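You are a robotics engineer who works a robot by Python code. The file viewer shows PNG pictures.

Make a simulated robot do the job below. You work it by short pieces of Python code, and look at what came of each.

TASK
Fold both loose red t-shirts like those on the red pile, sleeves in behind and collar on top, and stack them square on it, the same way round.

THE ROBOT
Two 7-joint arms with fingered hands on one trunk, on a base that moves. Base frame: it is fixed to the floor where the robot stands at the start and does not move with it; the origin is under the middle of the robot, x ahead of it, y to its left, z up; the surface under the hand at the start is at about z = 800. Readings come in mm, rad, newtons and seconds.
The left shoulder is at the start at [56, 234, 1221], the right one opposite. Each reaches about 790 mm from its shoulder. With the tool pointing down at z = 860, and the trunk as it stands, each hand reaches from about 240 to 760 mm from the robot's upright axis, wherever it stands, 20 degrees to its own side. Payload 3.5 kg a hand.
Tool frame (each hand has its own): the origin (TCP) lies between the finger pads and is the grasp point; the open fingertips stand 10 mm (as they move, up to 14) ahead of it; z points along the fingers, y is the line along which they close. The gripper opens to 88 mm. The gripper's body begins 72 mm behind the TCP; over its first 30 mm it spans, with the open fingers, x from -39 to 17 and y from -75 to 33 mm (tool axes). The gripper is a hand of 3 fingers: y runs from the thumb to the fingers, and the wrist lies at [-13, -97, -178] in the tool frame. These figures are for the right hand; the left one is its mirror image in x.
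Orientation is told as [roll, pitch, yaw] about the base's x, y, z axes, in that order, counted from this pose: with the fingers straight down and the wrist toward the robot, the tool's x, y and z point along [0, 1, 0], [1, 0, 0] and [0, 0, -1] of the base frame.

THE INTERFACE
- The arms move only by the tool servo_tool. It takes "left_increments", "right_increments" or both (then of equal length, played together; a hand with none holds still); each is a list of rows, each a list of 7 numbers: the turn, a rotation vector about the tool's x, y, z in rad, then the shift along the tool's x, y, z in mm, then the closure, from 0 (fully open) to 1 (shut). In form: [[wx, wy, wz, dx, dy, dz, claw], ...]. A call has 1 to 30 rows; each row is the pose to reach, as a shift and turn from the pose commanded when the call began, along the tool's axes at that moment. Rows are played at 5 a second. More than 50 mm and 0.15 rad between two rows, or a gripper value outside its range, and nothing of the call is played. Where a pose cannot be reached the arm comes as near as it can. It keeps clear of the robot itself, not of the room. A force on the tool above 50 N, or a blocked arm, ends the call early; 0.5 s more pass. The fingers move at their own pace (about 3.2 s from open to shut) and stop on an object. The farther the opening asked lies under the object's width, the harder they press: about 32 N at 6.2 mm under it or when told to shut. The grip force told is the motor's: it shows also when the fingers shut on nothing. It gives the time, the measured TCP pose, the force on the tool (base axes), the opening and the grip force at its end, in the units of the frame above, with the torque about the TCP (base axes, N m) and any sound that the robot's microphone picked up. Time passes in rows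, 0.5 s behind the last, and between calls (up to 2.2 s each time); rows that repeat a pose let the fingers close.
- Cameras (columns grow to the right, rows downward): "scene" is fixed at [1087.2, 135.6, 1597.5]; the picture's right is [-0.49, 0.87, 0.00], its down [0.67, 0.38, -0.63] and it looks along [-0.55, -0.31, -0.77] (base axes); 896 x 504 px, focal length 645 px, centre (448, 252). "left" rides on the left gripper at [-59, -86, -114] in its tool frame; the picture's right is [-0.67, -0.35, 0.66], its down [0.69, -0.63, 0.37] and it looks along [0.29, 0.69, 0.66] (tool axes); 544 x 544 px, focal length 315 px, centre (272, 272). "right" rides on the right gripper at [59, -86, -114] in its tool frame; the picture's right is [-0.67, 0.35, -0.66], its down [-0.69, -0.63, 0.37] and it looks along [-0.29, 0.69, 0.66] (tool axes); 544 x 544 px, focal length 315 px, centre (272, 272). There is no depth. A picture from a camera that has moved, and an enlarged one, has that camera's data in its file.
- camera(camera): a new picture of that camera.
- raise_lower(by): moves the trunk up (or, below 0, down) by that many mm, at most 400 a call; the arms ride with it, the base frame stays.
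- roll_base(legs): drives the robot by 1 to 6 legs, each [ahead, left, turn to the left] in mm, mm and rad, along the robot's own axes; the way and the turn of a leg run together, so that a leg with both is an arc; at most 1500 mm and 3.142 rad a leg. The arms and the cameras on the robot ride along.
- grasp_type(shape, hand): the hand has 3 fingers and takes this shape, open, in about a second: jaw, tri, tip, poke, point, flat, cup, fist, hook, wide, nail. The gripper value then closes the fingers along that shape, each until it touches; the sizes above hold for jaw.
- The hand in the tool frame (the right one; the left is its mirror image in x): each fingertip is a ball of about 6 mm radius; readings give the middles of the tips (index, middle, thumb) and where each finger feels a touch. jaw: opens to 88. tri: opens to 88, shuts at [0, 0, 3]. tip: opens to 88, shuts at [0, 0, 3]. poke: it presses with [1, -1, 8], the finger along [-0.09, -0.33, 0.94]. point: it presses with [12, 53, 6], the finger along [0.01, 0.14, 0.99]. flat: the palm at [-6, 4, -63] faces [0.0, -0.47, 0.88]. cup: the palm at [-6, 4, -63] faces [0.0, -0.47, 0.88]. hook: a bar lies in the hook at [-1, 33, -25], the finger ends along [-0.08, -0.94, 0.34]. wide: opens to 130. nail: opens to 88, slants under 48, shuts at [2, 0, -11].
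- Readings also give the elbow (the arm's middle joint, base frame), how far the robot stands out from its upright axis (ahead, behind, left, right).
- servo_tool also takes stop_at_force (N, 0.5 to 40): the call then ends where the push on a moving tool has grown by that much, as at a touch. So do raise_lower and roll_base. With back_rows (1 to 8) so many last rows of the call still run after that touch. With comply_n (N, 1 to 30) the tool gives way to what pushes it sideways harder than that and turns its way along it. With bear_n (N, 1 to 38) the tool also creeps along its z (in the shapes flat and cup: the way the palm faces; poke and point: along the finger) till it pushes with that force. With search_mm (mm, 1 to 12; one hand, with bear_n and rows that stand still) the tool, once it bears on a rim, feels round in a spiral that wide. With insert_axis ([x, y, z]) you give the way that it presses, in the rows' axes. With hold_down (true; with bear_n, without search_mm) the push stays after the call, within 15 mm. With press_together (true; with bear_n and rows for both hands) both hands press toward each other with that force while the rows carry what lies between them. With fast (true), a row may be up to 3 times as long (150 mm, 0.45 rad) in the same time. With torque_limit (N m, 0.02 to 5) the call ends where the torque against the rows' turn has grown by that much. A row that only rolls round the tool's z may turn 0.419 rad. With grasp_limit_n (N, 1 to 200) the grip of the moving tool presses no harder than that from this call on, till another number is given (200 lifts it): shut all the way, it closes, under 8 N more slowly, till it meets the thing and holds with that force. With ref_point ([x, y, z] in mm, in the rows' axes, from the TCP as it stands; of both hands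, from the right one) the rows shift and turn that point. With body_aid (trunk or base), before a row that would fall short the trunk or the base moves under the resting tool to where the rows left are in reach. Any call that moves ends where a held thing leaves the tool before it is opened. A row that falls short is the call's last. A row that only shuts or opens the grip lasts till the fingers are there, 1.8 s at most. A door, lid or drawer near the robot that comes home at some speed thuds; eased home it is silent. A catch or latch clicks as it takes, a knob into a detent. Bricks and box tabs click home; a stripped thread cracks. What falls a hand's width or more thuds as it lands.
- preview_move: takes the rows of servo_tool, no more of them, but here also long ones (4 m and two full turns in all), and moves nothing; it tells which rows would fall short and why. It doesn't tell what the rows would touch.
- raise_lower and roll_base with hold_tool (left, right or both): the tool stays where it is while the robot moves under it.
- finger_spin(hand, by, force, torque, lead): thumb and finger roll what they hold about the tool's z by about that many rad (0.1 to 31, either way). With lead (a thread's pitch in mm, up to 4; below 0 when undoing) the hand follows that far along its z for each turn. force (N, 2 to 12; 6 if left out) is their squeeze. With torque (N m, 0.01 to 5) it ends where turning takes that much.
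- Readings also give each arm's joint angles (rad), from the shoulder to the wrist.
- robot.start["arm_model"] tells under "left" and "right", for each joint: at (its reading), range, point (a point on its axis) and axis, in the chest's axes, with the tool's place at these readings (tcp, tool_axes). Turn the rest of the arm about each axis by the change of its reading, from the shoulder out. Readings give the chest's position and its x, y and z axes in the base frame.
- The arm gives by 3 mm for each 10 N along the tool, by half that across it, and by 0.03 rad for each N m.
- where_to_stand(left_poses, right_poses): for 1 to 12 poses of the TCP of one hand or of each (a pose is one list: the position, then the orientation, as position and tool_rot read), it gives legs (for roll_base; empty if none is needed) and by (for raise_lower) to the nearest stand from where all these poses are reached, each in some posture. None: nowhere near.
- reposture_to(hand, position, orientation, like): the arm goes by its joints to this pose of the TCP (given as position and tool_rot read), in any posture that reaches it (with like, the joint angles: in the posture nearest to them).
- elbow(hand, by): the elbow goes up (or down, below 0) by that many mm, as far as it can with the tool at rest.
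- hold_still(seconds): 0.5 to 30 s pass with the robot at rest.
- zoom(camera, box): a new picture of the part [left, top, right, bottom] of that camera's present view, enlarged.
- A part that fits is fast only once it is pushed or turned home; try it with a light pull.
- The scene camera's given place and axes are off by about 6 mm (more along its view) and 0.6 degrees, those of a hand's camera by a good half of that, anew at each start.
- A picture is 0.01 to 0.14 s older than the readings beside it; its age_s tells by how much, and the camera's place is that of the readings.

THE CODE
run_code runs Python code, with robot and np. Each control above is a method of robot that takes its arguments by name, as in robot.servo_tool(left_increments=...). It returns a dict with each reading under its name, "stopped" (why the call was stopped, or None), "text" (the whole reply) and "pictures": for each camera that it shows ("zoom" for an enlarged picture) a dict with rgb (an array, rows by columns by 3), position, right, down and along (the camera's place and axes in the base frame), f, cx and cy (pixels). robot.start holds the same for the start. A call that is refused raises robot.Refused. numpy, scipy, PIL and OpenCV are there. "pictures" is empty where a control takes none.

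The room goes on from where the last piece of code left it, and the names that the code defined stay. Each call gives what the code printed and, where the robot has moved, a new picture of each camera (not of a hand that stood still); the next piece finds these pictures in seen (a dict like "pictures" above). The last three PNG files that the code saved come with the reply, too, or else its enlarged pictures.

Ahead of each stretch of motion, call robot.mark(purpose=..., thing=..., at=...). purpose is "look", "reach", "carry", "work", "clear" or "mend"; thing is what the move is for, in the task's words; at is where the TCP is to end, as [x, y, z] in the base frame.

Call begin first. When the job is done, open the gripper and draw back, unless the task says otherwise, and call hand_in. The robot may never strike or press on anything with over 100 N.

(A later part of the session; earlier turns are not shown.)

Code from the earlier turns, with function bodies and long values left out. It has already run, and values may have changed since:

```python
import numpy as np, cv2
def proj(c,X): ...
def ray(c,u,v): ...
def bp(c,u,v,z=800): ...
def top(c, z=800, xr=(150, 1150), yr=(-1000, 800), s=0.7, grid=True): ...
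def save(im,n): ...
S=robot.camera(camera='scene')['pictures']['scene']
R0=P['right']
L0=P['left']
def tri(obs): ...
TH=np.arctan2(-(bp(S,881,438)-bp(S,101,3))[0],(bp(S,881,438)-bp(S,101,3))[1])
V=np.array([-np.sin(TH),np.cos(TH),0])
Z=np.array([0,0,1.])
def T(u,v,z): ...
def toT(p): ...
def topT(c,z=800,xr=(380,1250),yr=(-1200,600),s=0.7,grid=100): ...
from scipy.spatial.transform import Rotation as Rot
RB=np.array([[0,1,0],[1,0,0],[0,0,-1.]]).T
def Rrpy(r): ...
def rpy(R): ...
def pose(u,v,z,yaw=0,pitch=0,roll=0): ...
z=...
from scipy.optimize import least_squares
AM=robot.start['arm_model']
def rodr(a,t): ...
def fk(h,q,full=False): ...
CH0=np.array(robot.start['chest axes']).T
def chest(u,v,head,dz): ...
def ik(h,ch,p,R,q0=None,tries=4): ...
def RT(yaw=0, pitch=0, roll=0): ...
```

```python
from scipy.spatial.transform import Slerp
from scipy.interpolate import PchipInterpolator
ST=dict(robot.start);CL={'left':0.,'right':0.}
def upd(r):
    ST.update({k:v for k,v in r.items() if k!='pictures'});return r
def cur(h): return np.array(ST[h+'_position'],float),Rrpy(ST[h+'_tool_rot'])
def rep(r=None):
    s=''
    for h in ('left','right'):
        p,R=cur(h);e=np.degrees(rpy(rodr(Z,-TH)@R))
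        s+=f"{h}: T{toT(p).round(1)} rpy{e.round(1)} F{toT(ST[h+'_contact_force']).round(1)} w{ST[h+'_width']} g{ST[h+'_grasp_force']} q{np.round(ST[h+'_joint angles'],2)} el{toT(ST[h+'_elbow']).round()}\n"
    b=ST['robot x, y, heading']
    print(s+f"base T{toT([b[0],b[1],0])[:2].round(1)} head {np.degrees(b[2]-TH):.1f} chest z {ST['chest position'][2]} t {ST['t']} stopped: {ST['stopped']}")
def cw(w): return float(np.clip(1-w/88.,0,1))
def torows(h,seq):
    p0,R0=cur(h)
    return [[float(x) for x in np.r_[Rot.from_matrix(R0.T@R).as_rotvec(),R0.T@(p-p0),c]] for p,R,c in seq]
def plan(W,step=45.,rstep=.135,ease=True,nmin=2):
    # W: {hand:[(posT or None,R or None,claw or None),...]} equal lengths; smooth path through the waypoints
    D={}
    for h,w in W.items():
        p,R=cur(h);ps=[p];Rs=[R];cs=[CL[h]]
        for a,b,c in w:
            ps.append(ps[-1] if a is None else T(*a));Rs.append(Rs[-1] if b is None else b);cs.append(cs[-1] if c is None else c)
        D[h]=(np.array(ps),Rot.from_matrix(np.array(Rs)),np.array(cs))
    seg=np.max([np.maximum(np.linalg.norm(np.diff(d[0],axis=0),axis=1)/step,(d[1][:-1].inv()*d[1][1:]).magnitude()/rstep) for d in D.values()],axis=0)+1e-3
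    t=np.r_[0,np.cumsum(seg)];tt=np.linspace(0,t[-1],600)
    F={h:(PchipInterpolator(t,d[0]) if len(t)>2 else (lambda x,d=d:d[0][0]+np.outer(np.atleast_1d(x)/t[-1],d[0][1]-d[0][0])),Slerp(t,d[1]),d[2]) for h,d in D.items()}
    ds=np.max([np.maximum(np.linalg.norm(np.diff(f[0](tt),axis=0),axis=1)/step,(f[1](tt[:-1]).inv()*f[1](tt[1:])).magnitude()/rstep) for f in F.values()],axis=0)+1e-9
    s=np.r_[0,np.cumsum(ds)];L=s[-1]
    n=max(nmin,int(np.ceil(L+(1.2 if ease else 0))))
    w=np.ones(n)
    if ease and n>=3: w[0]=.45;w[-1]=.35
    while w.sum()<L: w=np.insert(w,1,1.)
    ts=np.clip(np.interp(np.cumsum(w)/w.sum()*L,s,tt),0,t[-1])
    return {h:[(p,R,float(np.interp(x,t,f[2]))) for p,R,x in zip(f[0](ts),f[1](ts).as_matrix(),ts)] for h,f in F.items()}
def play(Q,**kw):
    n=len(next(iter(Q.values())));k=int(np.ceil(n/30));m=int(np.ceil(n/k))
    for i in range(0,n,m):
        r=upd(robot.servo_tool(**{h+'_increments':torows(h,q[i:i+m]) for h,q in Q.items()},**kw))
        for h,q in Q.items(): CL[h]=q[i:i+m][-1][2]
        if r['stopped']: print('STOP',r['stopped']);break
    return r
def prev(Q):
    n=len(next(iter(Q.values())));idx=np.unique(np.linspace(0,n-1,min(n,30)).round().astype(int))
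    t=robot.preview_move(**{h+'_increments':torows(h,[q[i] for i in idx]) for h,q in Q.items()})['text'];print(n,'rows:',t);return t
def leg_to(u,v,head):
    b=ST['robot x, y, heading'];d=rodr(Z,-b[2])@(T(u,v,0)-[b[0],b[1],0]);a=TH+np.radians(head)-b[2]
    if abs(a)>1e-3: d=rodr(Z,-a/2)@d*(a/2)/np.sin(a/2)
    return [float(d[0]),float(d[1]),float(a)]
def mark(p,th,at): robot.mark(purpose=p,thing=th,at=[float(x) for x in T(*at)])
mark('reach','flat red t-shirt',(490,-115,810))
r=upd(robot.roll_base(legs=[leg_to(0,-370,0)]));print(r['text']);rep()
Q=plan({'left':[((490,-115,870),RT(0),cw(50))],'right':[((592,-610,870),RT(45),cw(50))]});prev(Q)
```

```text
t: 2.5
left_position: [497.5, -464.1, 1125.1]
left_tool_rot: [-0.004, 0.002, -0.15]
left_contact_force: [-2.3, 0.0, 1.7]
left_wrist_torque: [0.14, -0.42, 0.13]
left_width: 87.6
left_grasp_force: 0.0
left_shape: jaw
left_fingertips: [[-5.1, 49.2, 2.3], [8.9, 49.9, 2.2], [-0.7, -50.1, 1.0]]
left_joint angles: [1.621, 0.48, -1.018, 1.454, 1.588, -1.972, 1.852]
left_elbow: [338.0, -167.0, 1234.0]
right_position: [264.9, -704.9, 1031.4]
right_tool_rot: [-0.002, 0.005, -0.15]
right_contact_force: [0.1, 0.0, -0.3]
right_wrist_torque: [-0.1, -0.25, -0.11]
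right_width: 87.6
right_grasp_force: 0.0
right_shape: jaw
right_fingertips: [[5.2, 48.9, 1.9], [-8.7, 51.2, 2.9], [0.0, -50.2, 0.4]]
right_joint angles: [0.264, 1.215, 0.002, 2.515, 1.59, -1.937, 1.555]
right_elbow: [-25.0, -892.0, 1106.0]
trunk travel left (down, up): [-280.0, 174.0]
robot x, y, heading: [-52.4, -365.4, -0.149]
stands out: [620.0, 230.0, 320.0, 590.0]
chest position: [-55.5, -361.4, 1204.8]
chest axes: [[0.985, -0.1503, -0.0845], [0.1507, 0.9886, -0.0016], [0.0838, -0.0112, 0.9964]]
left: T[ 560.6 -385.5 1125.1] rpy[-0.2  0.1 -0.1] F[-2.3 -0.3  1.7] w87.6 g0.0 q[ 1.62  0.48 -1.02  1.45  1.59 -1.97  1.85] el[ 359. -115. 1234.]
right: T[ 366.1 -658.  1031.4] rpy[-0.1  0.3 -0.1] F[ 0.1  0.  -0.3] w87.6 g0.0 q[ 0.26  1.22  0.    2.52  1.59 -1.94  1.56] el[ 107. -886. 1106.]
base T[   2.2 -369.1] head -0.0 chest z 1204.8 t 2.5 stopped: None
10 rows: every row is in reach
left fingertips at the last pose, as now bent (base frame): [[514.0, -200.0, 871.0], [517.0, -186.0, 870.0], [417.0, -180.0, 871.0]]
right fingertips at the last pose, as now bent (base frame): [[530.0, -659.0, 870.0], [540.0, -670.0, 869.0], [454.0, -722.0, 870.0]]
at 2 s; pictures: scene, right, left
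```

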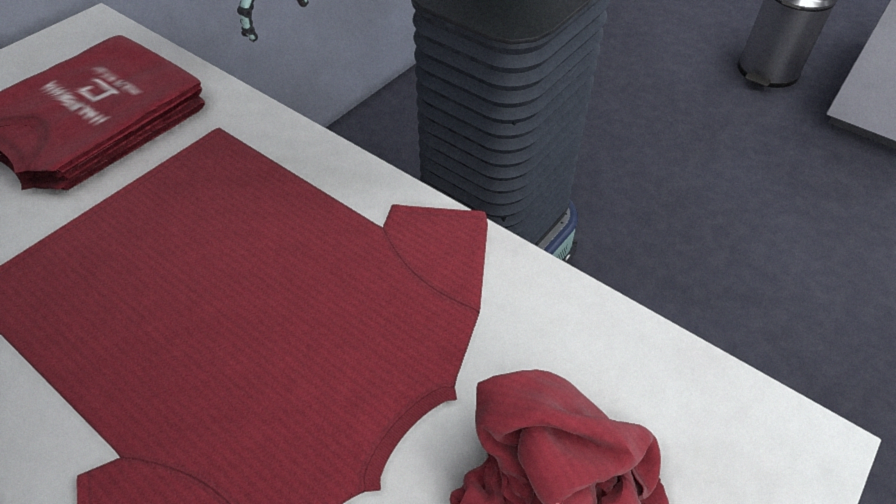

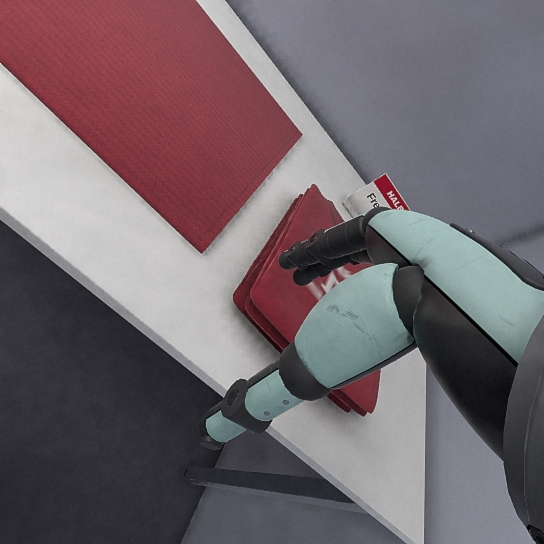

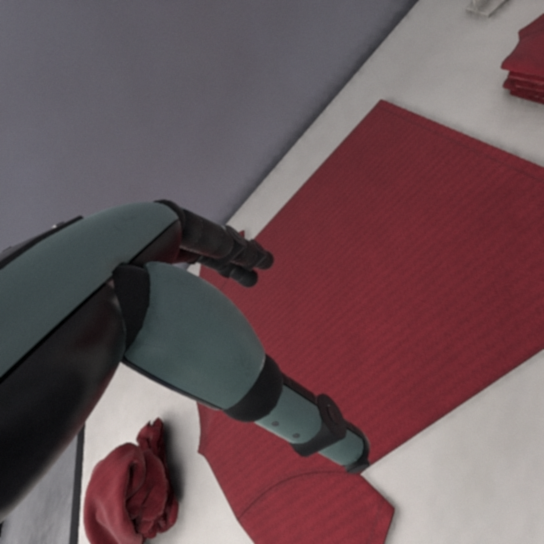

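```python
R1=seen['right'];L1=seen['left']
zz=robot.zoom(camera='right',box=[220,150,440,430])['pictures']['zoom'];Rp=zz;save(zz['rgb'],'z1.png')
print('sign base',toT(bp(R1,345,205)).round(),toT(bp(L1,487,16)).round(),toT(bp(L1,467,10)).round())
print('hem N',toT(bp(R1,202,253)).round(),'hem F',toT(bp(R1,302,134)).round(),toT(bp(L1,380,99)).round())
r=play(Q);rep()
```

```text
sign base [1002. -836.  800.] [ 999. -841.  800.] [1052. -849.  800.]
hem N [ 567. -642.  800.] hem F [1064. -640.  800.] [1065. -652.  800.]
left: T[ 489.2 -117.1  872.6] rpy[ 0.1 -0.1 -0.2] F[-0.1  0.2  0. ] w49.9 g0.1 q[ 0.78  1.13 -1.02  1.97  0.92 -1.26  1.53] el[ 210.  111. 1115.]
right: T[ 591.2 -611.8  871.2] rpy[-0.1 -0.3 45. ] F[ 1.3 -0.2  0. ] w49.7 g0.1 q[ 0.73  0.6  -0.29  1.24  1.45 -1.4  -0.18] el[ 246. -742. 1023.]
base T[   2.2 -369. ] head -0.0 chest z 1204.8 t 5.7 stopped: None
at 6 s; pictures: scene, right, left, z1.png
```

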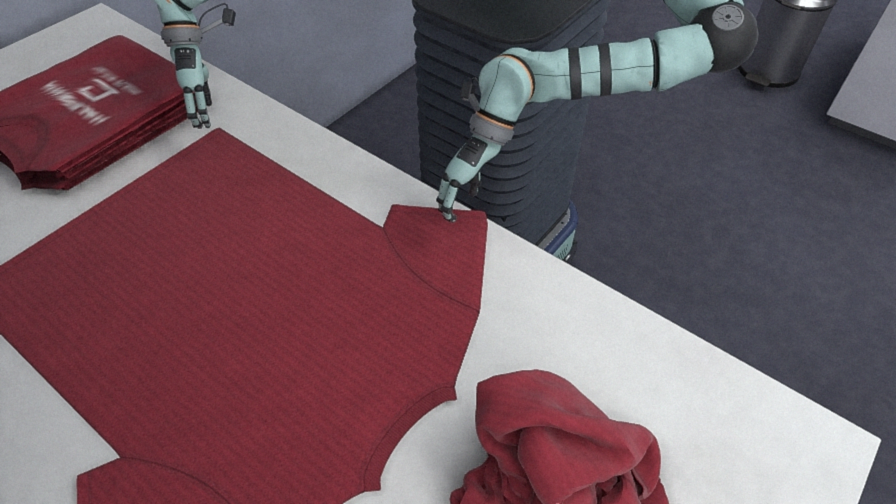

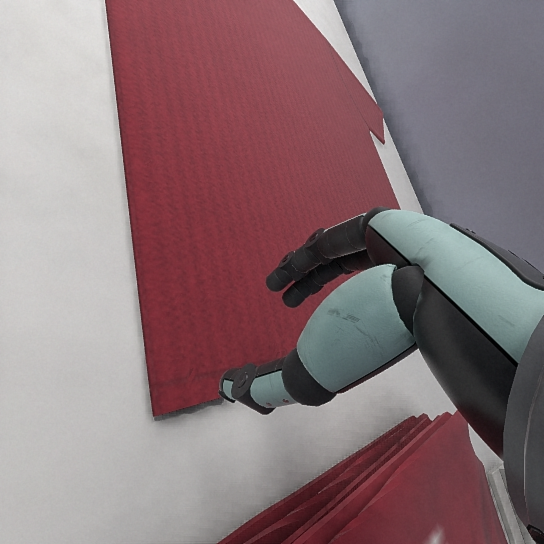

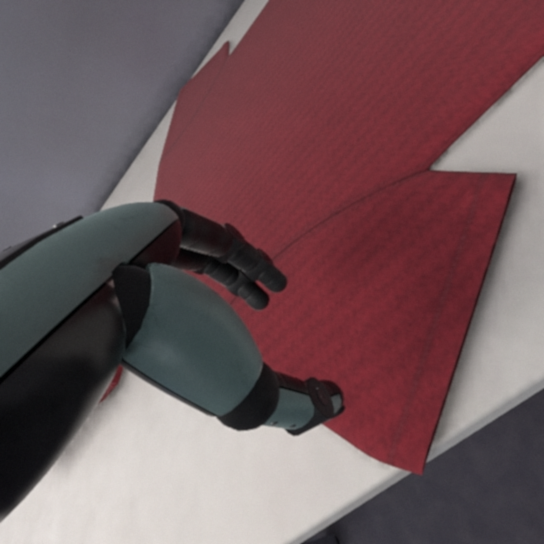

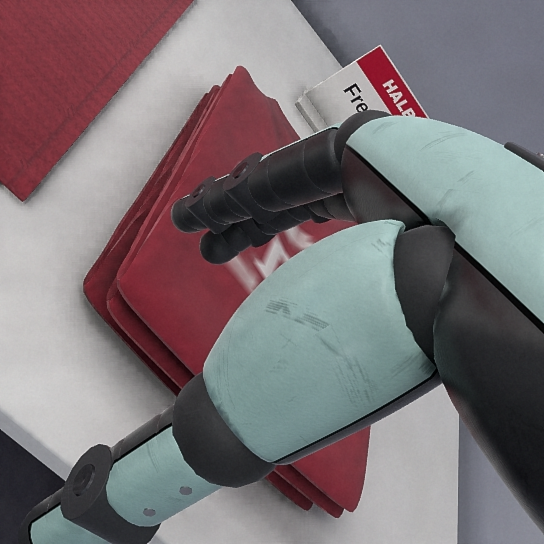

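```python
R2=seen['right'];L2=seen['left']
X,e=tri([(R2,153,417),(R1,202,253),(S,219,128),(R0,379,490)]);print('hem',toT(X),e,toT(bp(R2,153,417,803)))
X,e=tri([(L2,517,174),(L1,394,509),(S,393,205),(R0,193,322)]);print('sl1',toT(X),e)
print('tip',toT(bp(L2,422,474,802)),'pit',toT(bp(L2,430,170,803)))
print(ST['left_fingertips'],ST['right_fingertips'])
```

```text
hem [ 564.96106917 -639.94499007  801.4       ] [array([ 1.3, -0.2]), array([-1.4, -0.4]), array([-1.9, -1.7]), array([-2.2, -0.2])] [ 563.61818071 -639.85971285  803.        ]
sl1 [ 511.88699246 -247.47920509  802.5       ] [array([-10.9,   7.2]), array([-1.9, -5. ]), array([-1.2, -3.2]), array([-3.3,  3.3])]
tip [ 423.05584499 -113.4457907   802.        ] pit [ 555.33870785 -232.76387985  803.        ]
[[-4.9, 31.2, 2.8], [9.1, 31.6, 2.6], [0.0, -32.5, 2.0]] [[4.4, 29.9, 3.2], [-10.0, 31.7, 2.5], [-0.7, -30.6, 2.9]]
at 6 s; pictures: none, as the robot has not moved
```

```python
def cam(n): return robot.camera(camera=n)['pictures'][n]
L2b=cam('left');R2b=cam('right')
print(L2['position'],L2b['position'],L2['along'],L2b['along'])
kw=dict(xr=(380,720),yr=(-330,60),s=1.5,grid=50)
save(np.hstack([topT(L2b,802,**kw),topT(S,802,**kw)]),'a.png')
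```

```text
[ 373.1 -233.   985.5] [ 373.1 -233.   985.5] [ 0.7309  0.1774 -0.659 ] [ 0.7309  0.1774 -0.659 ]
at 6 s; pictures: a.png
```

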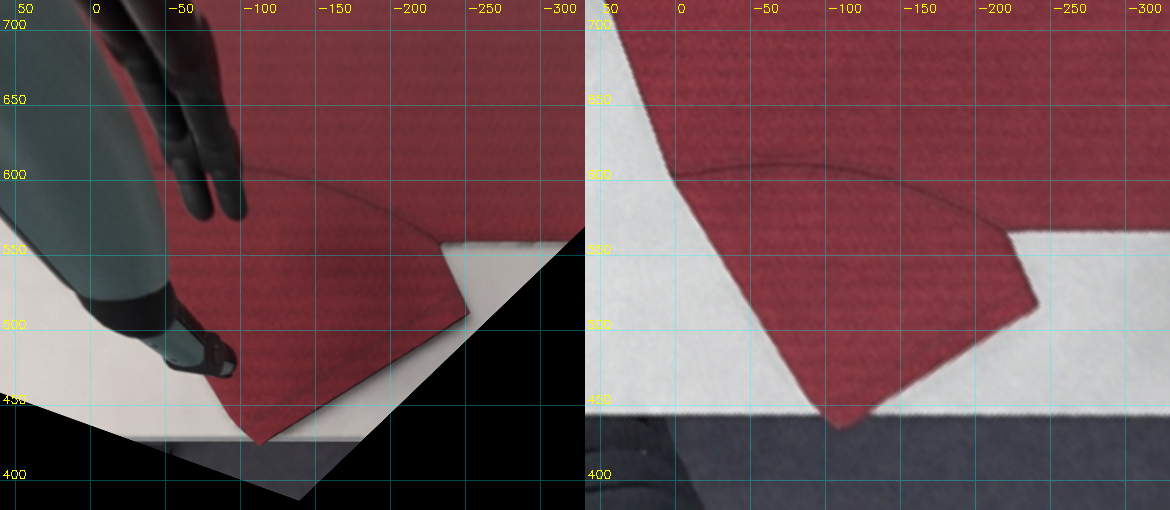

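```python
cams=dict(S=(S,'scene'),R0=(R0,'right'),R1=(R1,'right'),R2=(R2,'right'),L0=(L0,'left'),L1=(L1,'left'),L2=(L2,'left'))
obs=dict(hemN=dict(S=(219,128),R0=(379,490),R1=(202,253),R2=(153,417)),
pitN=dict(S=(384,227),R0=(204,288),L1=(361,473),L2=(430,170)),
slN1=dict(S=(393,205),R0=(193,322),L1=(394,509),L2=(517,174)),
slN2=dict(S=(486,211),R0=(43,273),L2=(422,474)),
neckN=dict(S=(456,400),R0=(150,85),L0=(392,283),L1=(198,452)),
neckF=dict(S=(380,490),R0=(209,78),L0=(350,218)),
pitF=dict(S=(120,457),R0=(327,175),L0=(439,56),R2=(370,130),L2=(230,55)),
slF1=dict(S=(77,477),R0=(336,174),L0=(434,40),R2=(384,143),L2=(227,41)),
hemF=dict(R1=(302,134),L1=(380,99)))
tiles=[]
for n,o in obs.items():
    row=[]
    for k,(u,v) in o.items():
        im=cv2.copyMakeBorder(cams[k][0]['rgb'],20,20,20,20,cv2.BORDER_CONSTANT)[v+8:v+32,u+8:u+32]
        im=cv2.resize(im,(120,120),interpolation=cv2.INTER_CUBIC);cv2.drawMarker(im,(60,60),(0,255,0),0,10,1);cv2.putText(im,n+' '+k,(2,10),0,.35,(0,0,255),1);row.append(im)
    tiles+=row
while len(tiles)%9: tiles.append(np.zeros((120,120,3),np.uint8))
save(np.vstack([np.hstack(tiles[i:i+9]) for i in range(0,len(tiles),9)]),'a.png')
```

```text
at 6 s; pictures: a.png
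```

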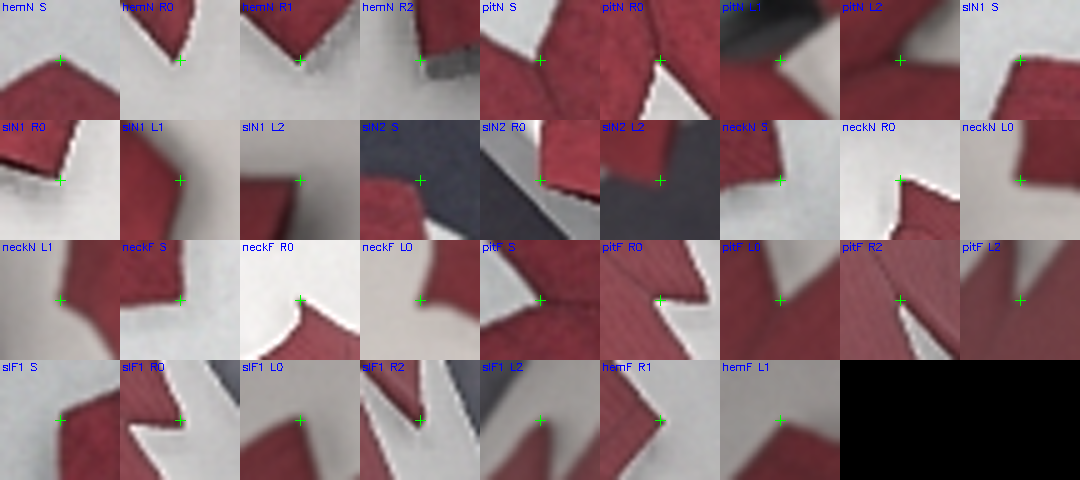

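```python
obs['hemN'].update(R0=(378.3,490.3),R1=(202,253.7),R2=(153,417));obs['slN1'].update(L2=(515.5,173.7),S=(392.5,204.6));obs['slN2']['L2']=(422.7,474.5)
obs['neckN'].update(S=(457,400),L0=(391,283.5));obs['neckF']['S']=(381,490.3);obs['pitF'].update(S=(119.5,457),R2=(369.7,130));obs['slF1'].update(R0=(336.5,175),R2=(384.3,144.5),L2=(228.5,40.5),S=(77,475.5));obs['pitN'].update(R0=(203.7,288.3),L2=(429.5,170.3))
def corr(c,x):
    c=dict(c);M=np.array([c['right'],c['down'],c['along']]).T
    c['position']=np.array(c['position'])+M@x[:3];M=M@Rot.from_rotvec(x[3:]).as_matrix()
    c['right'],c['down'],c['along']=M.T;return c
names=list(obs);X0=np.array([tri([(cams[k][0],*uv) for k,uv in obs[n].items()])[0] for n in names])
def res(x):
    C=dict(scene=x[:6],right=x[6:12],left=x[12:18]);zt=x[18];X=x[19:].reshape(-1,3);r=[]
    for n,p in zip(names,X):
        for k,uv in obs[n].items(): r+=list((proj(corr(cams[k][0],C[cams[k][1]]),p)[0]-uv)/.7)
        r.append((p[2]-zt)/2.5)
    r+=list(x[:3]/[5,5,8])+list(x[3:6]/.008)
    for o in (6,12): r+=list(x[o:o+3]/[2.5,2.5,4])+list(x[o+3:o+6]/.005)
    return np.array(r)
sol=least_squares(res,np.r_[np.zeros(18),803,X0.ravel()],x_scale=np.r_[[1,1,1,.003,.003,.003]*3,np.ones(1+X0.size)],loss='soft_l1')
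x=sol.x;CC=dict(scene=x[:6],right=x[6:12],left=x[12:18]);print({k:v.round(4) for k,v in CC.items()},x[18],np.sqrt(np.mean(sol.fun**2)))
for n,p in zip(names,x[19:].reshape(-1,3)): print(n,toT(p).round(1))
def cam(n): return corr(robot.camera(camera=n)['pictures'][n],CC[n])
def zoom(n,box): return corr(robot.zoom(camera=n,box=[int(b) for b in box])['pictures']['zoom'],CC[n])
Sc=corr(S,CC['scene']);print('table',toT(bp(Sc,881,438)),toT(bp(Sc,101,3)))
```

```text
{'scene': array([-2.1256e+00,  1.3042e+00, -3.5364e+00,  7.5000e-03,  6.0000e-04,
       -3.3000e-03]), 'right': array([-9.0200e-01,  2.5536e+00, -3.4445e+00, -3.0000e-04,  1.8000e-03,
        2.3000e-03]), 'left': array([-2.1790e+00, -8.8710e-01,  7.2545e+00, -1.1000e-03,  1.3000e-03,
        2.4000e-03])} 804.9702520267671 0.5935984596020195
hemN [ 560.9 -643.   803.5]
pitN [ 558.7 -228.2  803.1]
slN1 [ 512.8 -246.8  806.8]
slN2 [ 428.  -113.2  807.1]
neckN [732.8  59.3 803.9]
neckF [886.7  58.4 804. ]
pitF [1059.1 -229.4  804.6]
slF1 [1105.2 -248.6  806.6]
hemF [1055.2 -643.3  805.5]
table [434.46512604 525.79724496 800.        ] [  434.87145125 -1229.47357185   800.        ]
at 6 s; pictures: none, as the robot has not moved
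```

```python
mark('reach','flat red t-shirt',(485,-115,812))
play(plan({'left':[((485,-115,821),RT(0),None)],'right':[((592,-612,821),RT(45),None)]},step=30))
def pinch(hs,N=7,npress=4,nclose=8,shift=None):
    rows={}
    for h in hs:
        c0=CL[h];sh=0 if shift is None else shift.get(h,0)
        rows[h+'_increments']=[[0,0,0,0,0,0,c0]]*npress+[[0,0,0,0,sh*(i+1)/nclose,0,c0+(1-c0)*(i+1)/nclose] for i in range(nclose)]+[[0,0,0,0,sh,0,1.]]*2
        CL[h]=1.
    return upd(robot.servo_tool(**rows,bear_n=N))
r=pinch(['left','right'],npress=5,nclose=10);print(r['text']);rep()
save(zoom('scene',[130,60,290,180])['rgb'],'z1.png');save(zoom('scene',[370,170,530,290])['rgb'],'z2.png')
```

```text
t: 14.7
left_position: [462.4, -184.9, 810.8]
left_tool_rot: [-0.002, -0.002, -0.141]
left_contact_force: [0.3, -0.8, 6.7]
left_mean force: [0.18, -0.63, 5.96]
left_wrist_torque: [-0.03, -0.16, -0.02]
left_width: 2.9
left_grasp_force: 31.9
left_shape: jaw
left_fingertips: [[-4.7, 6.2, 2.1], [11.1, 5.3, 1.0], [1.8, -2.2, 0.0]]
left_joint angles: [0.682, 1.037, -1.044, 1.84, 0.749, -1.148, 1.51]
left_elbow: [214.0, 68.0, 1078.0]
right_position: [494.5, -691.7, 810.0]
right_tool_rot: [0.0, 0.0, 0.637]
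right_contact_force: [-0.3, 1.8, 8.6]
right_mean force: [0.79, 1.34, 5.63]
right_wrist_torque: [-0.28, 0.02, 0.06]
right_width: 4.8
right_grasp_force: 32.2
right_shape: jaw
right_fingertips: [[4.4, 8.3, 2.2], [-7.5, 9.3, 2.6], [0.9, -4.0, 0.7]]
right_joint angles: [0.712, 0.517, -0.297, 1.058, 1.395, -1.251, -0.367]
right_elbow: [137.0, -750.0, 1009.0]
left joints allow a turn about the tool's z of: [0.698, -2.094]
right joints allow a turn about the tool's z of: [2.443, -0.524]
trunk travel left (down, up): [-280.0, 174.0]
robot x, y, heading: [-52.4, -365.3, -0.149]
stands out: [630.0, 230.0, 540.0, 420.0]
chest position: [-57.9, -362.2, 1204.9]
chest axes: [[0.9852, -0.1501, -0.0825], [0.1506, 0.9886, -0.0004], [0.0816, -0.012, 0.9966]]
left: T[ 484.6 -114.5  810.8] rpy[-0.1 -0.1  0.4] F[ 0.4 -0.7  6.7] w2.9 g31.9 q[ 0.68  1.04 -1.04  1.84  0.75 -1.15  1.51] el[ 202.   99. 1078.]
right: T[ 591.3 -611.   810. ] rpy[ 0.  0. 45.] F[-0.6  1.7  8.6] w4.8 g32.2 q[ 0.71  0.52 -0.3   1.06  1.4  -1.25 -0.37] el[ 246. -722. 1009.]
base T[   2.2 -369. ] head -0.0 chest z 1204.9 t 14.7 stopped: None
at 15 s; pictures: scene, right, left, z1.png, z2.png
```

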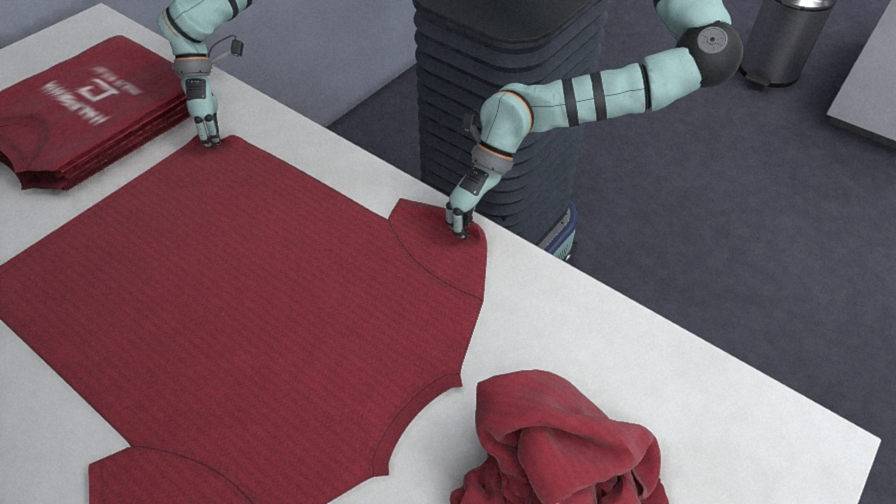

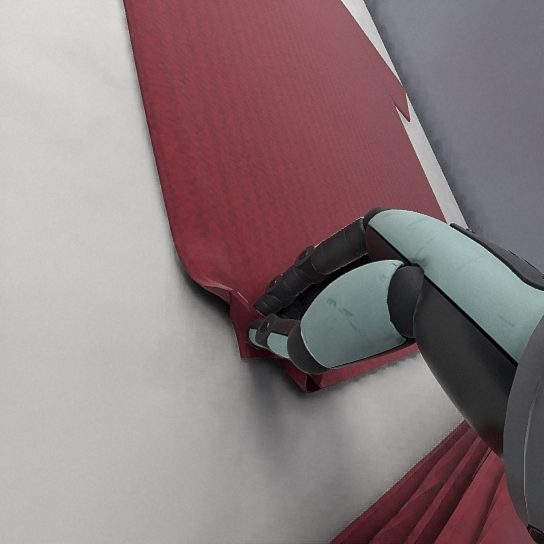

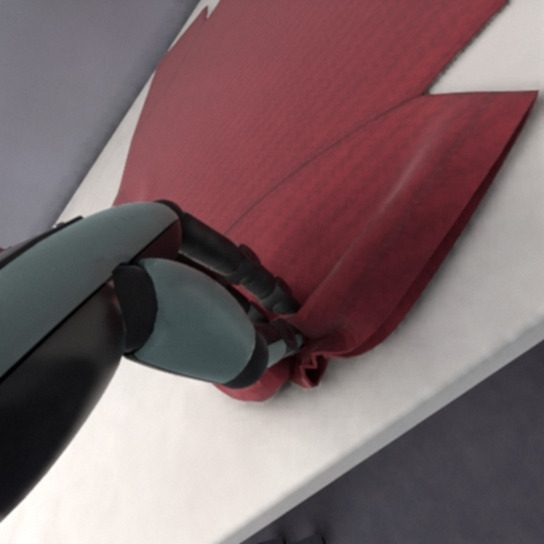

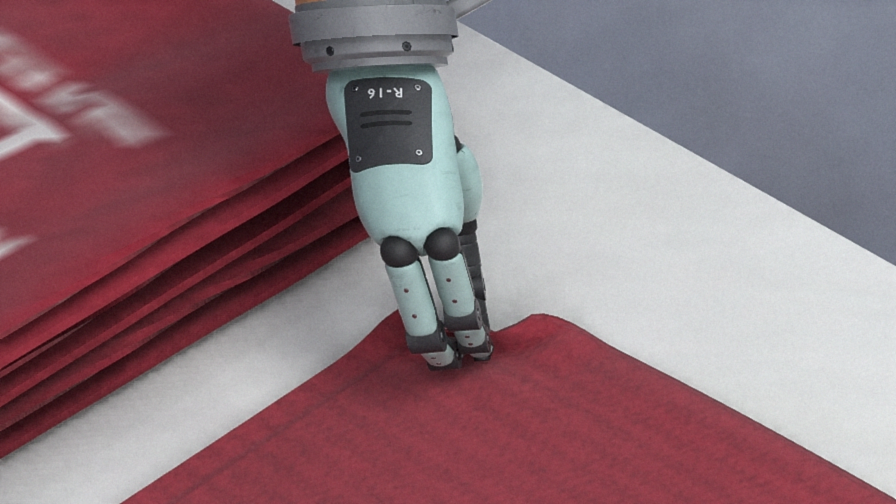

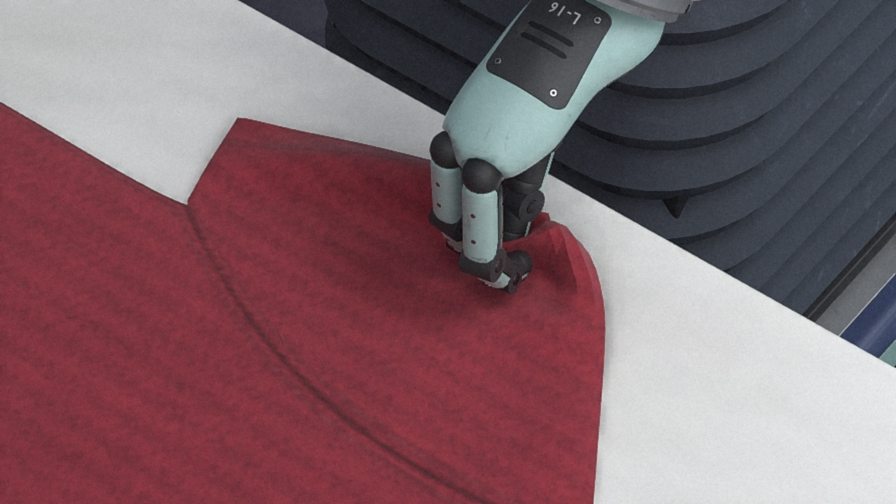

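```python
def sv(name='a.png',z=804,**kw):
    c=cam('scene');save(topT(c,z,**kw),name);return c
mark('work','flat red t-shirt',(315,-115,835))
Q=plan({'left':[((475,-115,830),None,None),((315,-115,835),None,None)],'right':[((582,-612,828),None,None),((420,-613,830),None,None)]},step=25);prev(Q)
play(Q);rep()
c=sv(xr=(250,1100),yr=(-800,200),s=1.1,grid=50)
```

```text
9 rows: every row is in reach
left fingertips at the last pose, as now bent (base frame): [[300.0, -165.0, 830.0], [301.0, -149.0, 831.0], [293.0, -158.0, 832.0]]
right fingertips at the last pose, as now bent (base frame): [[329.0, -661.0, 825.0], [337.0, -670.0, 824.0], [321.0, -671.0, 826.0]]
left: T[ 314.6 -114.5  832.4] rpy[0.  0.1 0.4] F[ 1.2 -1.6  0.8] w2.4 g31.8 q[ 0.32  1.27 -1.02  2.43  0.51 -1.4   1.86] el[ 108.  149. 1100.]
right: T[ 419.9 -613.9  827.3] rpy[ 0.1  0.2 45. ] F[0.6 0.2 0.2] w4.6 g31.7 q[ 0.18  0.74 -0.25  1.91  1.34 -1.34  0.03] el[  96. -802.  979.]
base T[   2.2 -369. ] head -0.0 chest z 1205.1 t 18.5 stopped: None
at 18 s; pictures: scene, right, left, a.png
```

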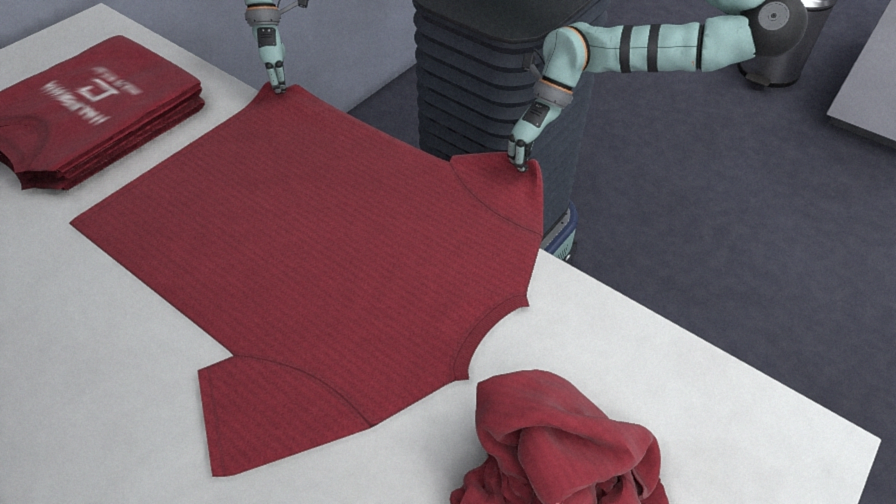

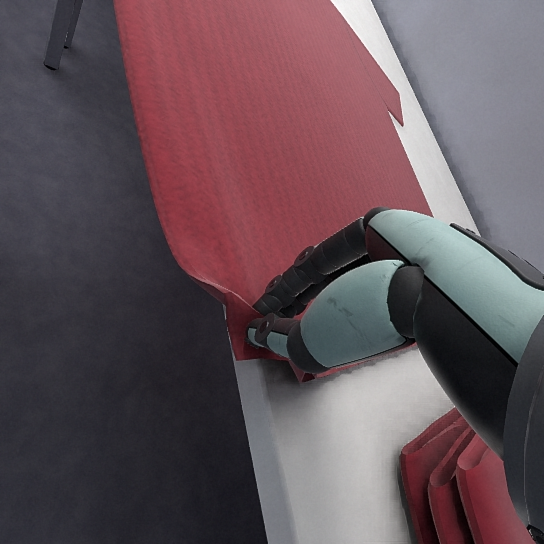

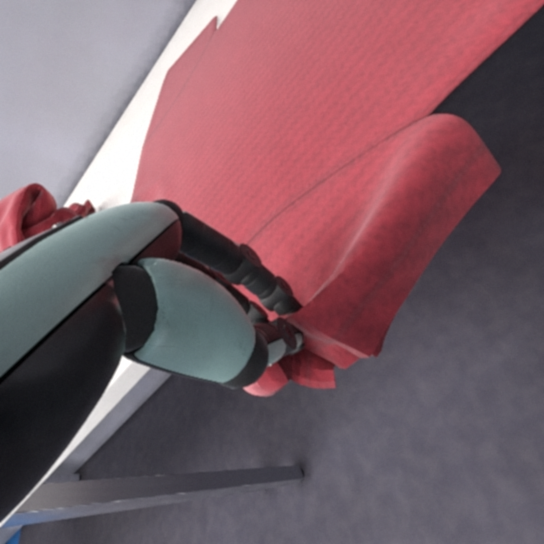

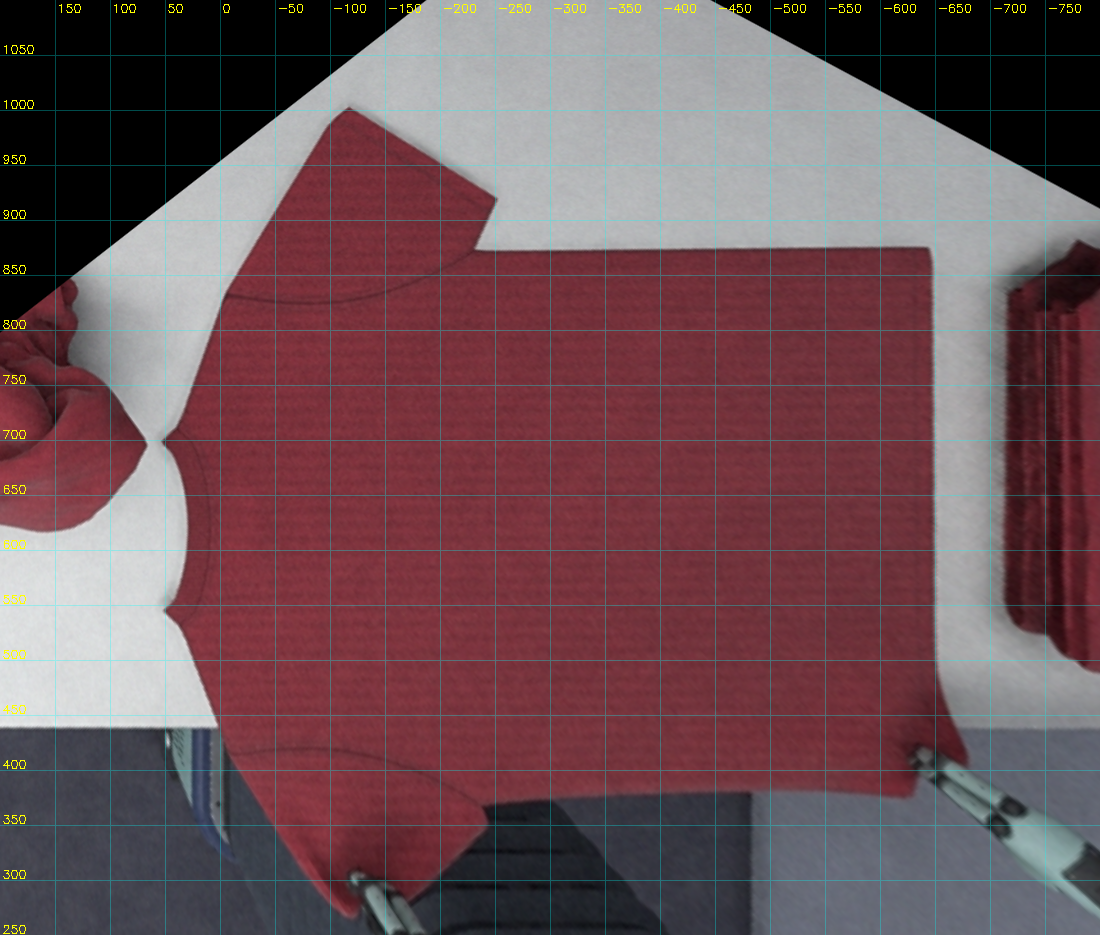

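```python
def arc(p0,p1,H,n=8,y0=0,y1=0,pt0=0,pt1=0):
    w=[]
    for k in range(1,n+1):
        a=np.pi*k/n;s=(1-np.cos(a))/2;p=np.array(p0)+(np.array(p1)-np.array(p0))*s;p[2]+=H*np.sin(a)
        f=k/n;w.append((tuple(p),rodr(V,np.radians(pt0+(pt1-pt0)*f))@RT(y0+(y1-y0)*f),None))
    return w
mark('work','flat red t-shirt',(642,-118,830))
Q=plan({'left':arc((315,-115,833),(642,-118,830),115,pt1=12),'right':arc((420,-614,828),(552,-617,828),42,y0=45,y1=-35,pt1=12)},step=32);t=prev(Q)
if 'every row' in t:
    play(Q);rep();c=sv(xr=(350,1100),yr=(-800,200),s=1.1,grid=50)
```

```text
15 rows: every row is in reach
left fingertips at the last pose, as now bent (base frame): [[622.0, -218.0, 827.0], [624.0, -202.0, 829.0], [617.0, -211.0, 831.0]]
right fingertips at the last pose, as now bent (base frame): [[463.0, -694.0, 823.0], [456.0, -702.0, 824.0], [453.0, -688.0, 828.0]]
left: T[ 642.1 -119.1  830.2] rpy[ 0.1 11.6 -0.4] F[-0.  -0.4  1.1] w2.4 g32.1 q[ 1.07  0.61 -0.94  0.86  1.28 -1.14  0.77] el[ 311.  -26. 1091.]
right: T[ 552.2 -616.3  828.4] rpy[ -6.9   9.9 -35.6] F[0.3 0.3 1.1] w4.3 g31.7 q[ 0.66  0.33 -0.3   1.37  0.7  -2.    1.58] el[ 236. -674.  980.]
base T[   2.2 -369. ] head -0.0 chest z 1204.9 t 21.9 stopped: None
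at 22 s; pictures: scene, right, left, a.png
```

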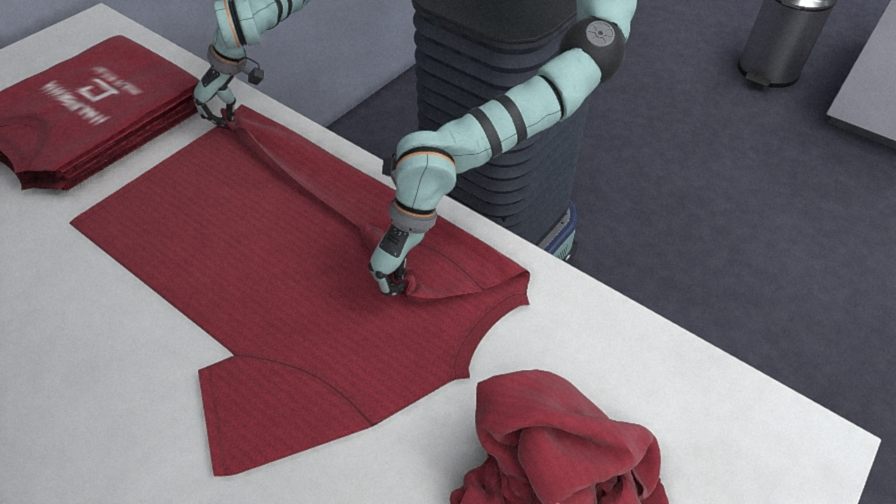

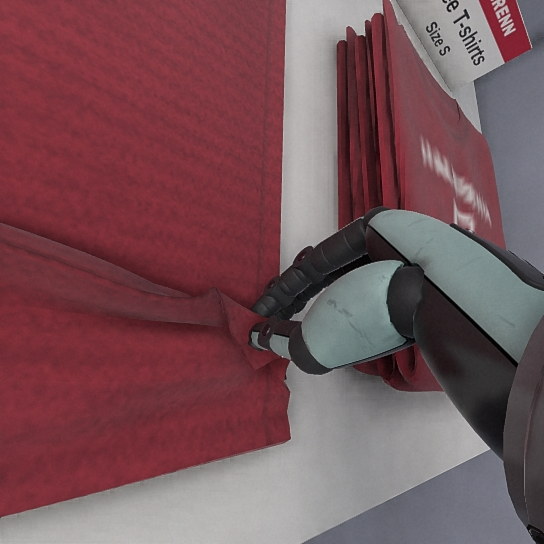

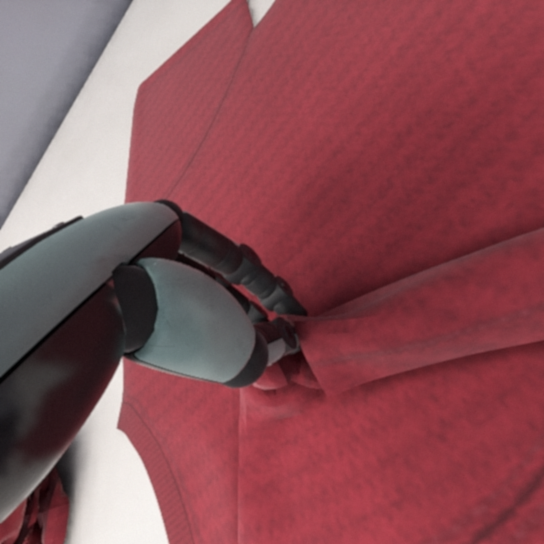

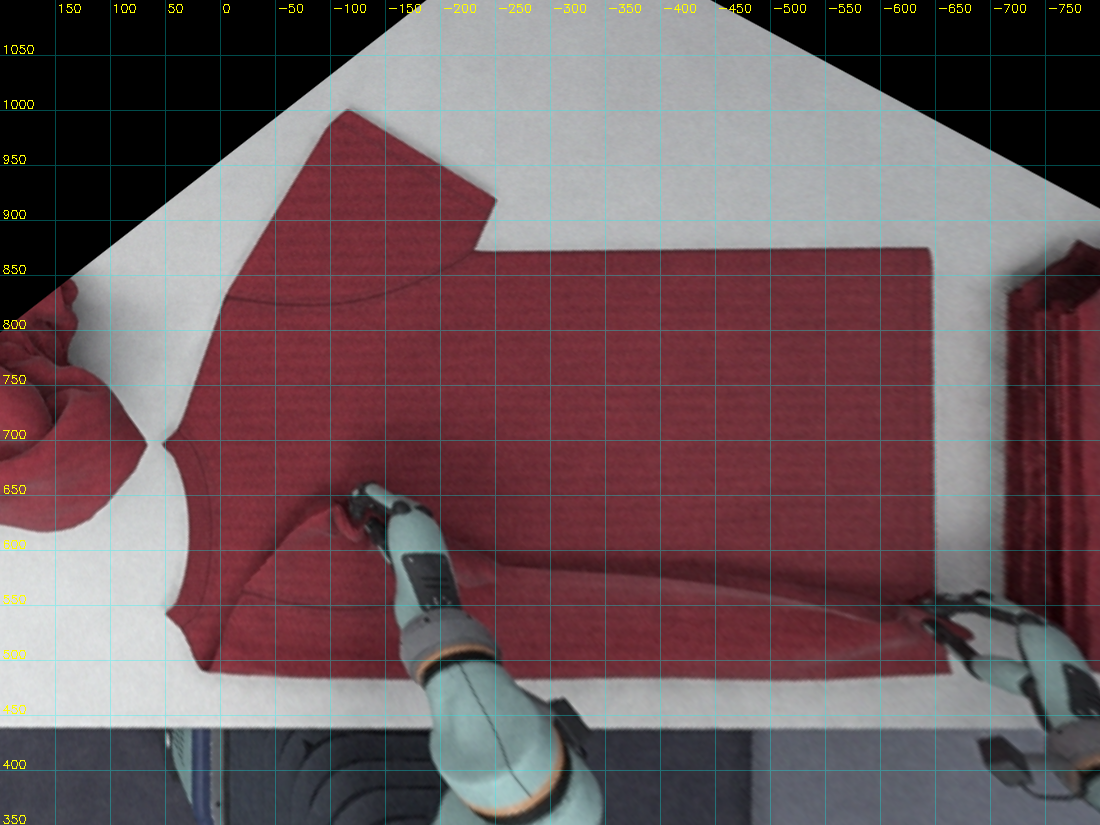

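```python
save(zoom('scene',[170,70,330,190])['rgb'],'z1.png');save(zoom('scene',[330,200,550,330])['rgb'],'z2.png')
```

```text
at 22 s; pictures: z1.png, z2.png
```

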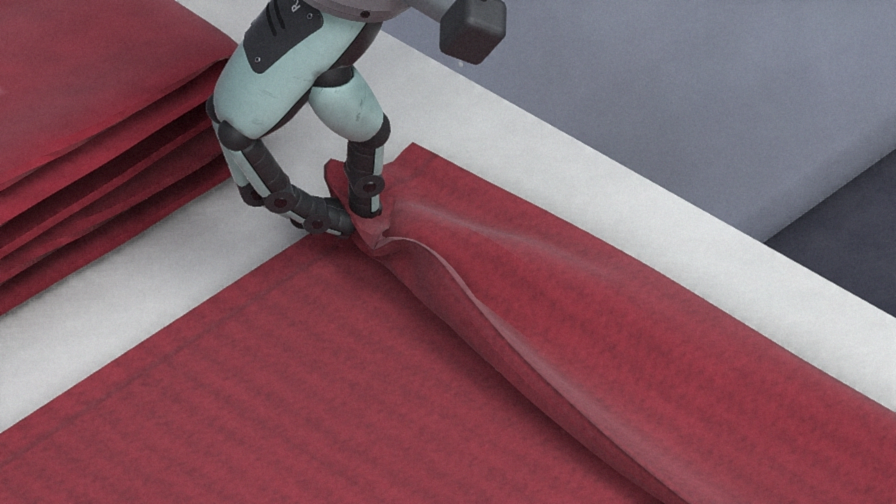

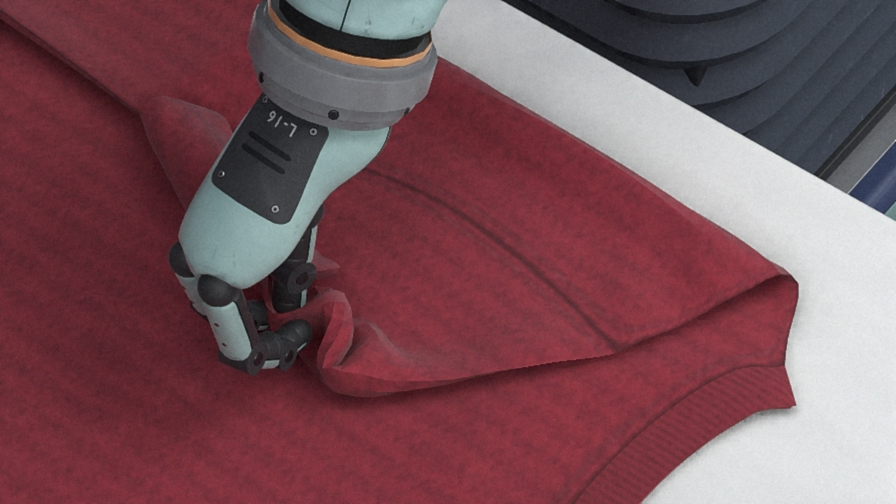

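```python
mark('clear','flat red t-shirt',(660,-118,900))
def seqrows(h,pts): return [(T(*p),R if R is not None else cur(h)[1],c) for p,R,c in pts]
Q={'left':seqrows('left',[((644,-118,829),None,cw(8)),((647,-118,828),None,cw(14)),((651,-118,828),None,cw(20)),((656,-118,828),None,cw(26)),((662,-118,830),None,cw(32)),((670,-118,836),None,cw(38)),((678,-118,850),None,cw(44)),((680,-118,875),None,cw(50)),((675,-118,900),None,cw(50))]),
'right':seqrows('right',[((553,-616,827),None,cw(9)),((555,-616,826),None,cw(14)),((558,-616,826),None,cw(20)),((562,-615,826),None,cw(26)),((568,-614,828),None,cw(32)),((576,-612,834),None,cw(38)),((586,-610,848),None,cw(44)),((596,-608,875),None,cw(50)),((604,-608,900),None,cw(50))])}
t=prev(Q)
play(Q);rep();c=sv(xr=(350,1100),yr=(-800,200),s=1.1,grid=50)
```

```text
9 rows: every row is in reach
left fingertips at the last pose, as now bent (base frame): [[656.0, -222.0, 897.0], [657.0, -206.0, 897.0], [650.0, -215.0, 900.0]]
right fingertips at the last pose, as now bent (base frame): [[515.0, -692.0, 896.0], [510.0, -701.0, 896.0], [504.0, -689.0, 899.0]]
left: T[ 675.9 -117.6  900.6] rpy[ 0.1 11.7 -0.4] F[-0.7  0.1  0.8] w49.2 g0.2 q[ 1.22  0.58 -0.86  0.71  1.37 -1.28  0.68] el[ 333.  -47. 1128.]
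right: T[ 604.3 -608.6  899.5] rpy[ -7.    9.9 -35.6] F[ 0.2 -0.2 -0.1] w48.7 g0.0 q[ 0.89  0.3  -0.22  1.2   0.74 -2.09  1.54] el[ 287. -651. 1026.]
base T[   2.2 -369. ] head -0.0 chest z 1204.8 t 24.9 stopped: None
at 25 s; pictures: scene, right, left, a.png
```

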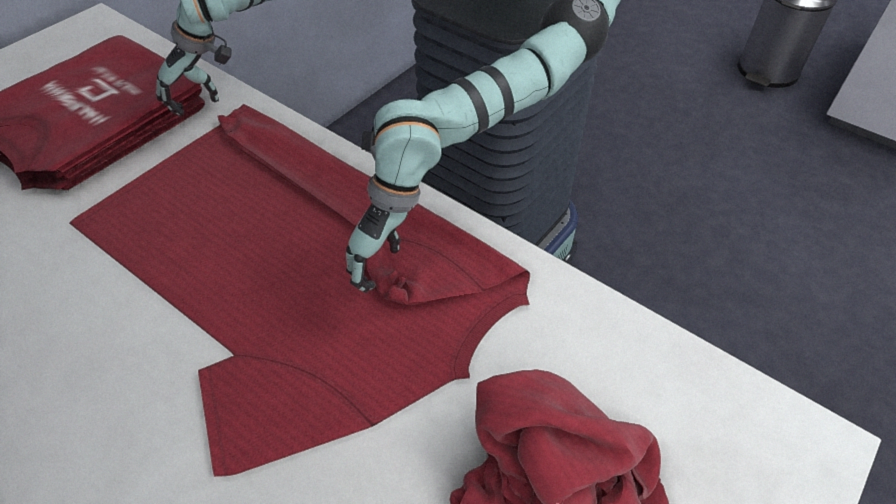

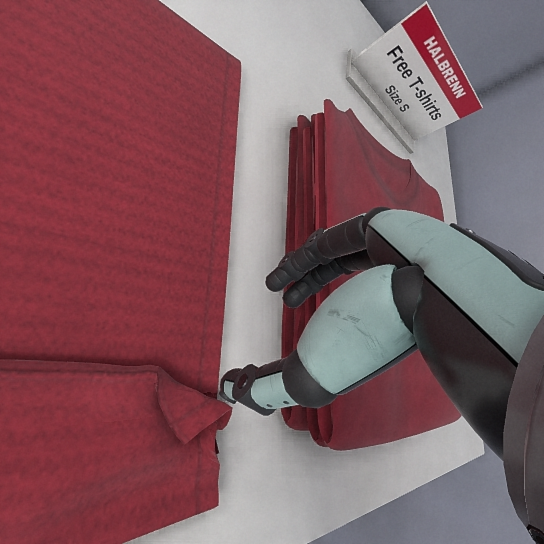

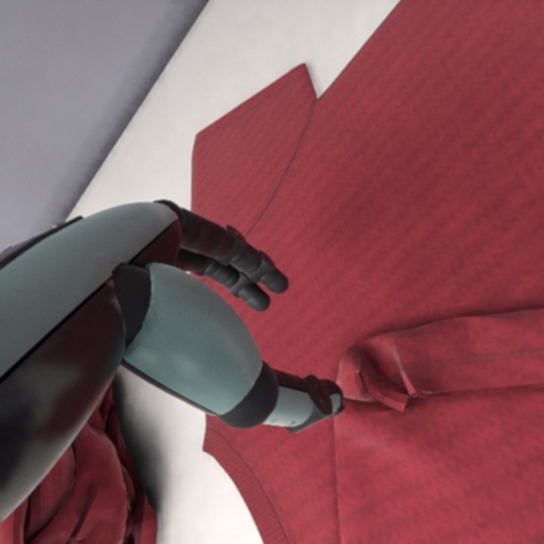

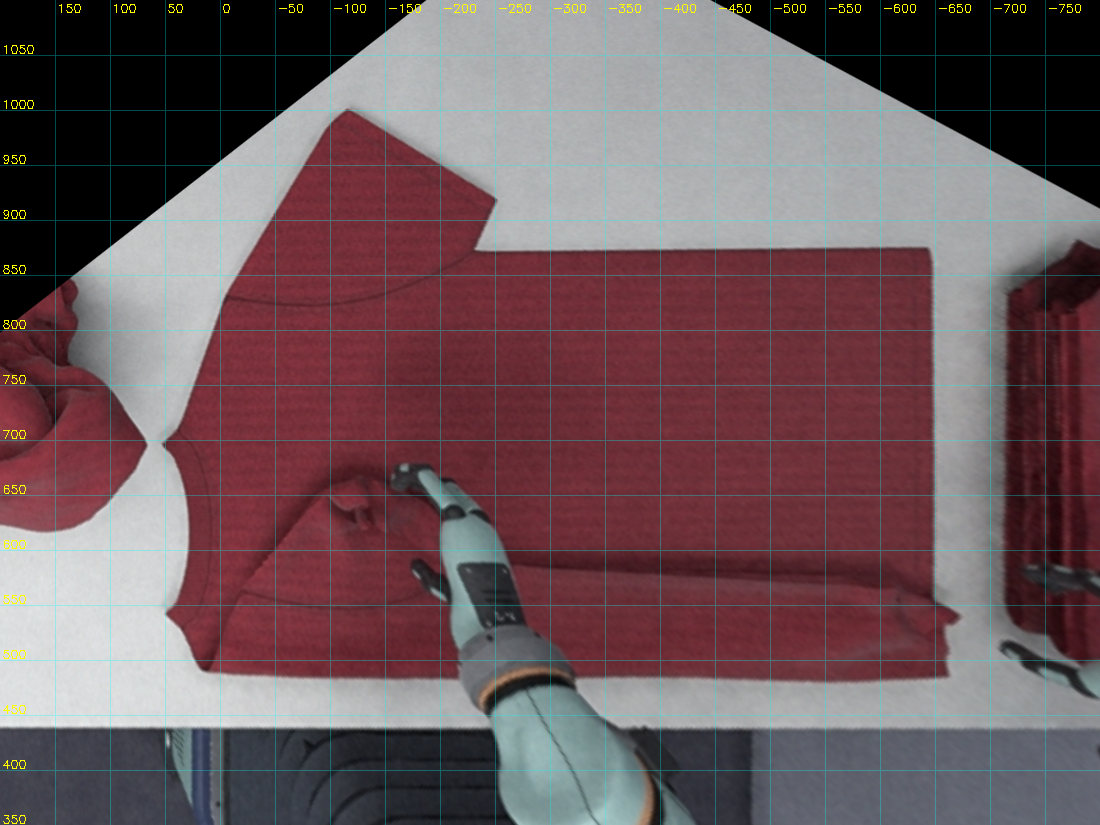

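```python
R3=cam('right');L3=cam('left')
save(zoom('scene',[330,220,490,320])['rgb'],'z1.png');save(zoom('left',[300,280,544,480])['rgb'],'z2.png');save(zoom('right',[130,330,290,530])['rgb'],'z3.png')
print('sign base',toT(bp(R3,348,77)).round(),toT(bp(R3,411,153)).round(),toT(bp(R3,352,50)).round())
for z in (880,900,920): print(z,toT(bp(R3,428,2,z)).round(),toT(bp(R3,482,108,z)).round())
```

```text
sign base [ 998. -836.  800.] [  965. -1032.   800.] [1060. -849.  800.]
880 [1191. -964.  880.] [ 1138. -1228.   880.]
900 [1105. -899.  900.] [ 1060. -1125.   900.]
920 [1019. -833.  920.] [  981. -1022.   920.]
at 25 s; pictures: z1.png, z2.png, z3.png
```

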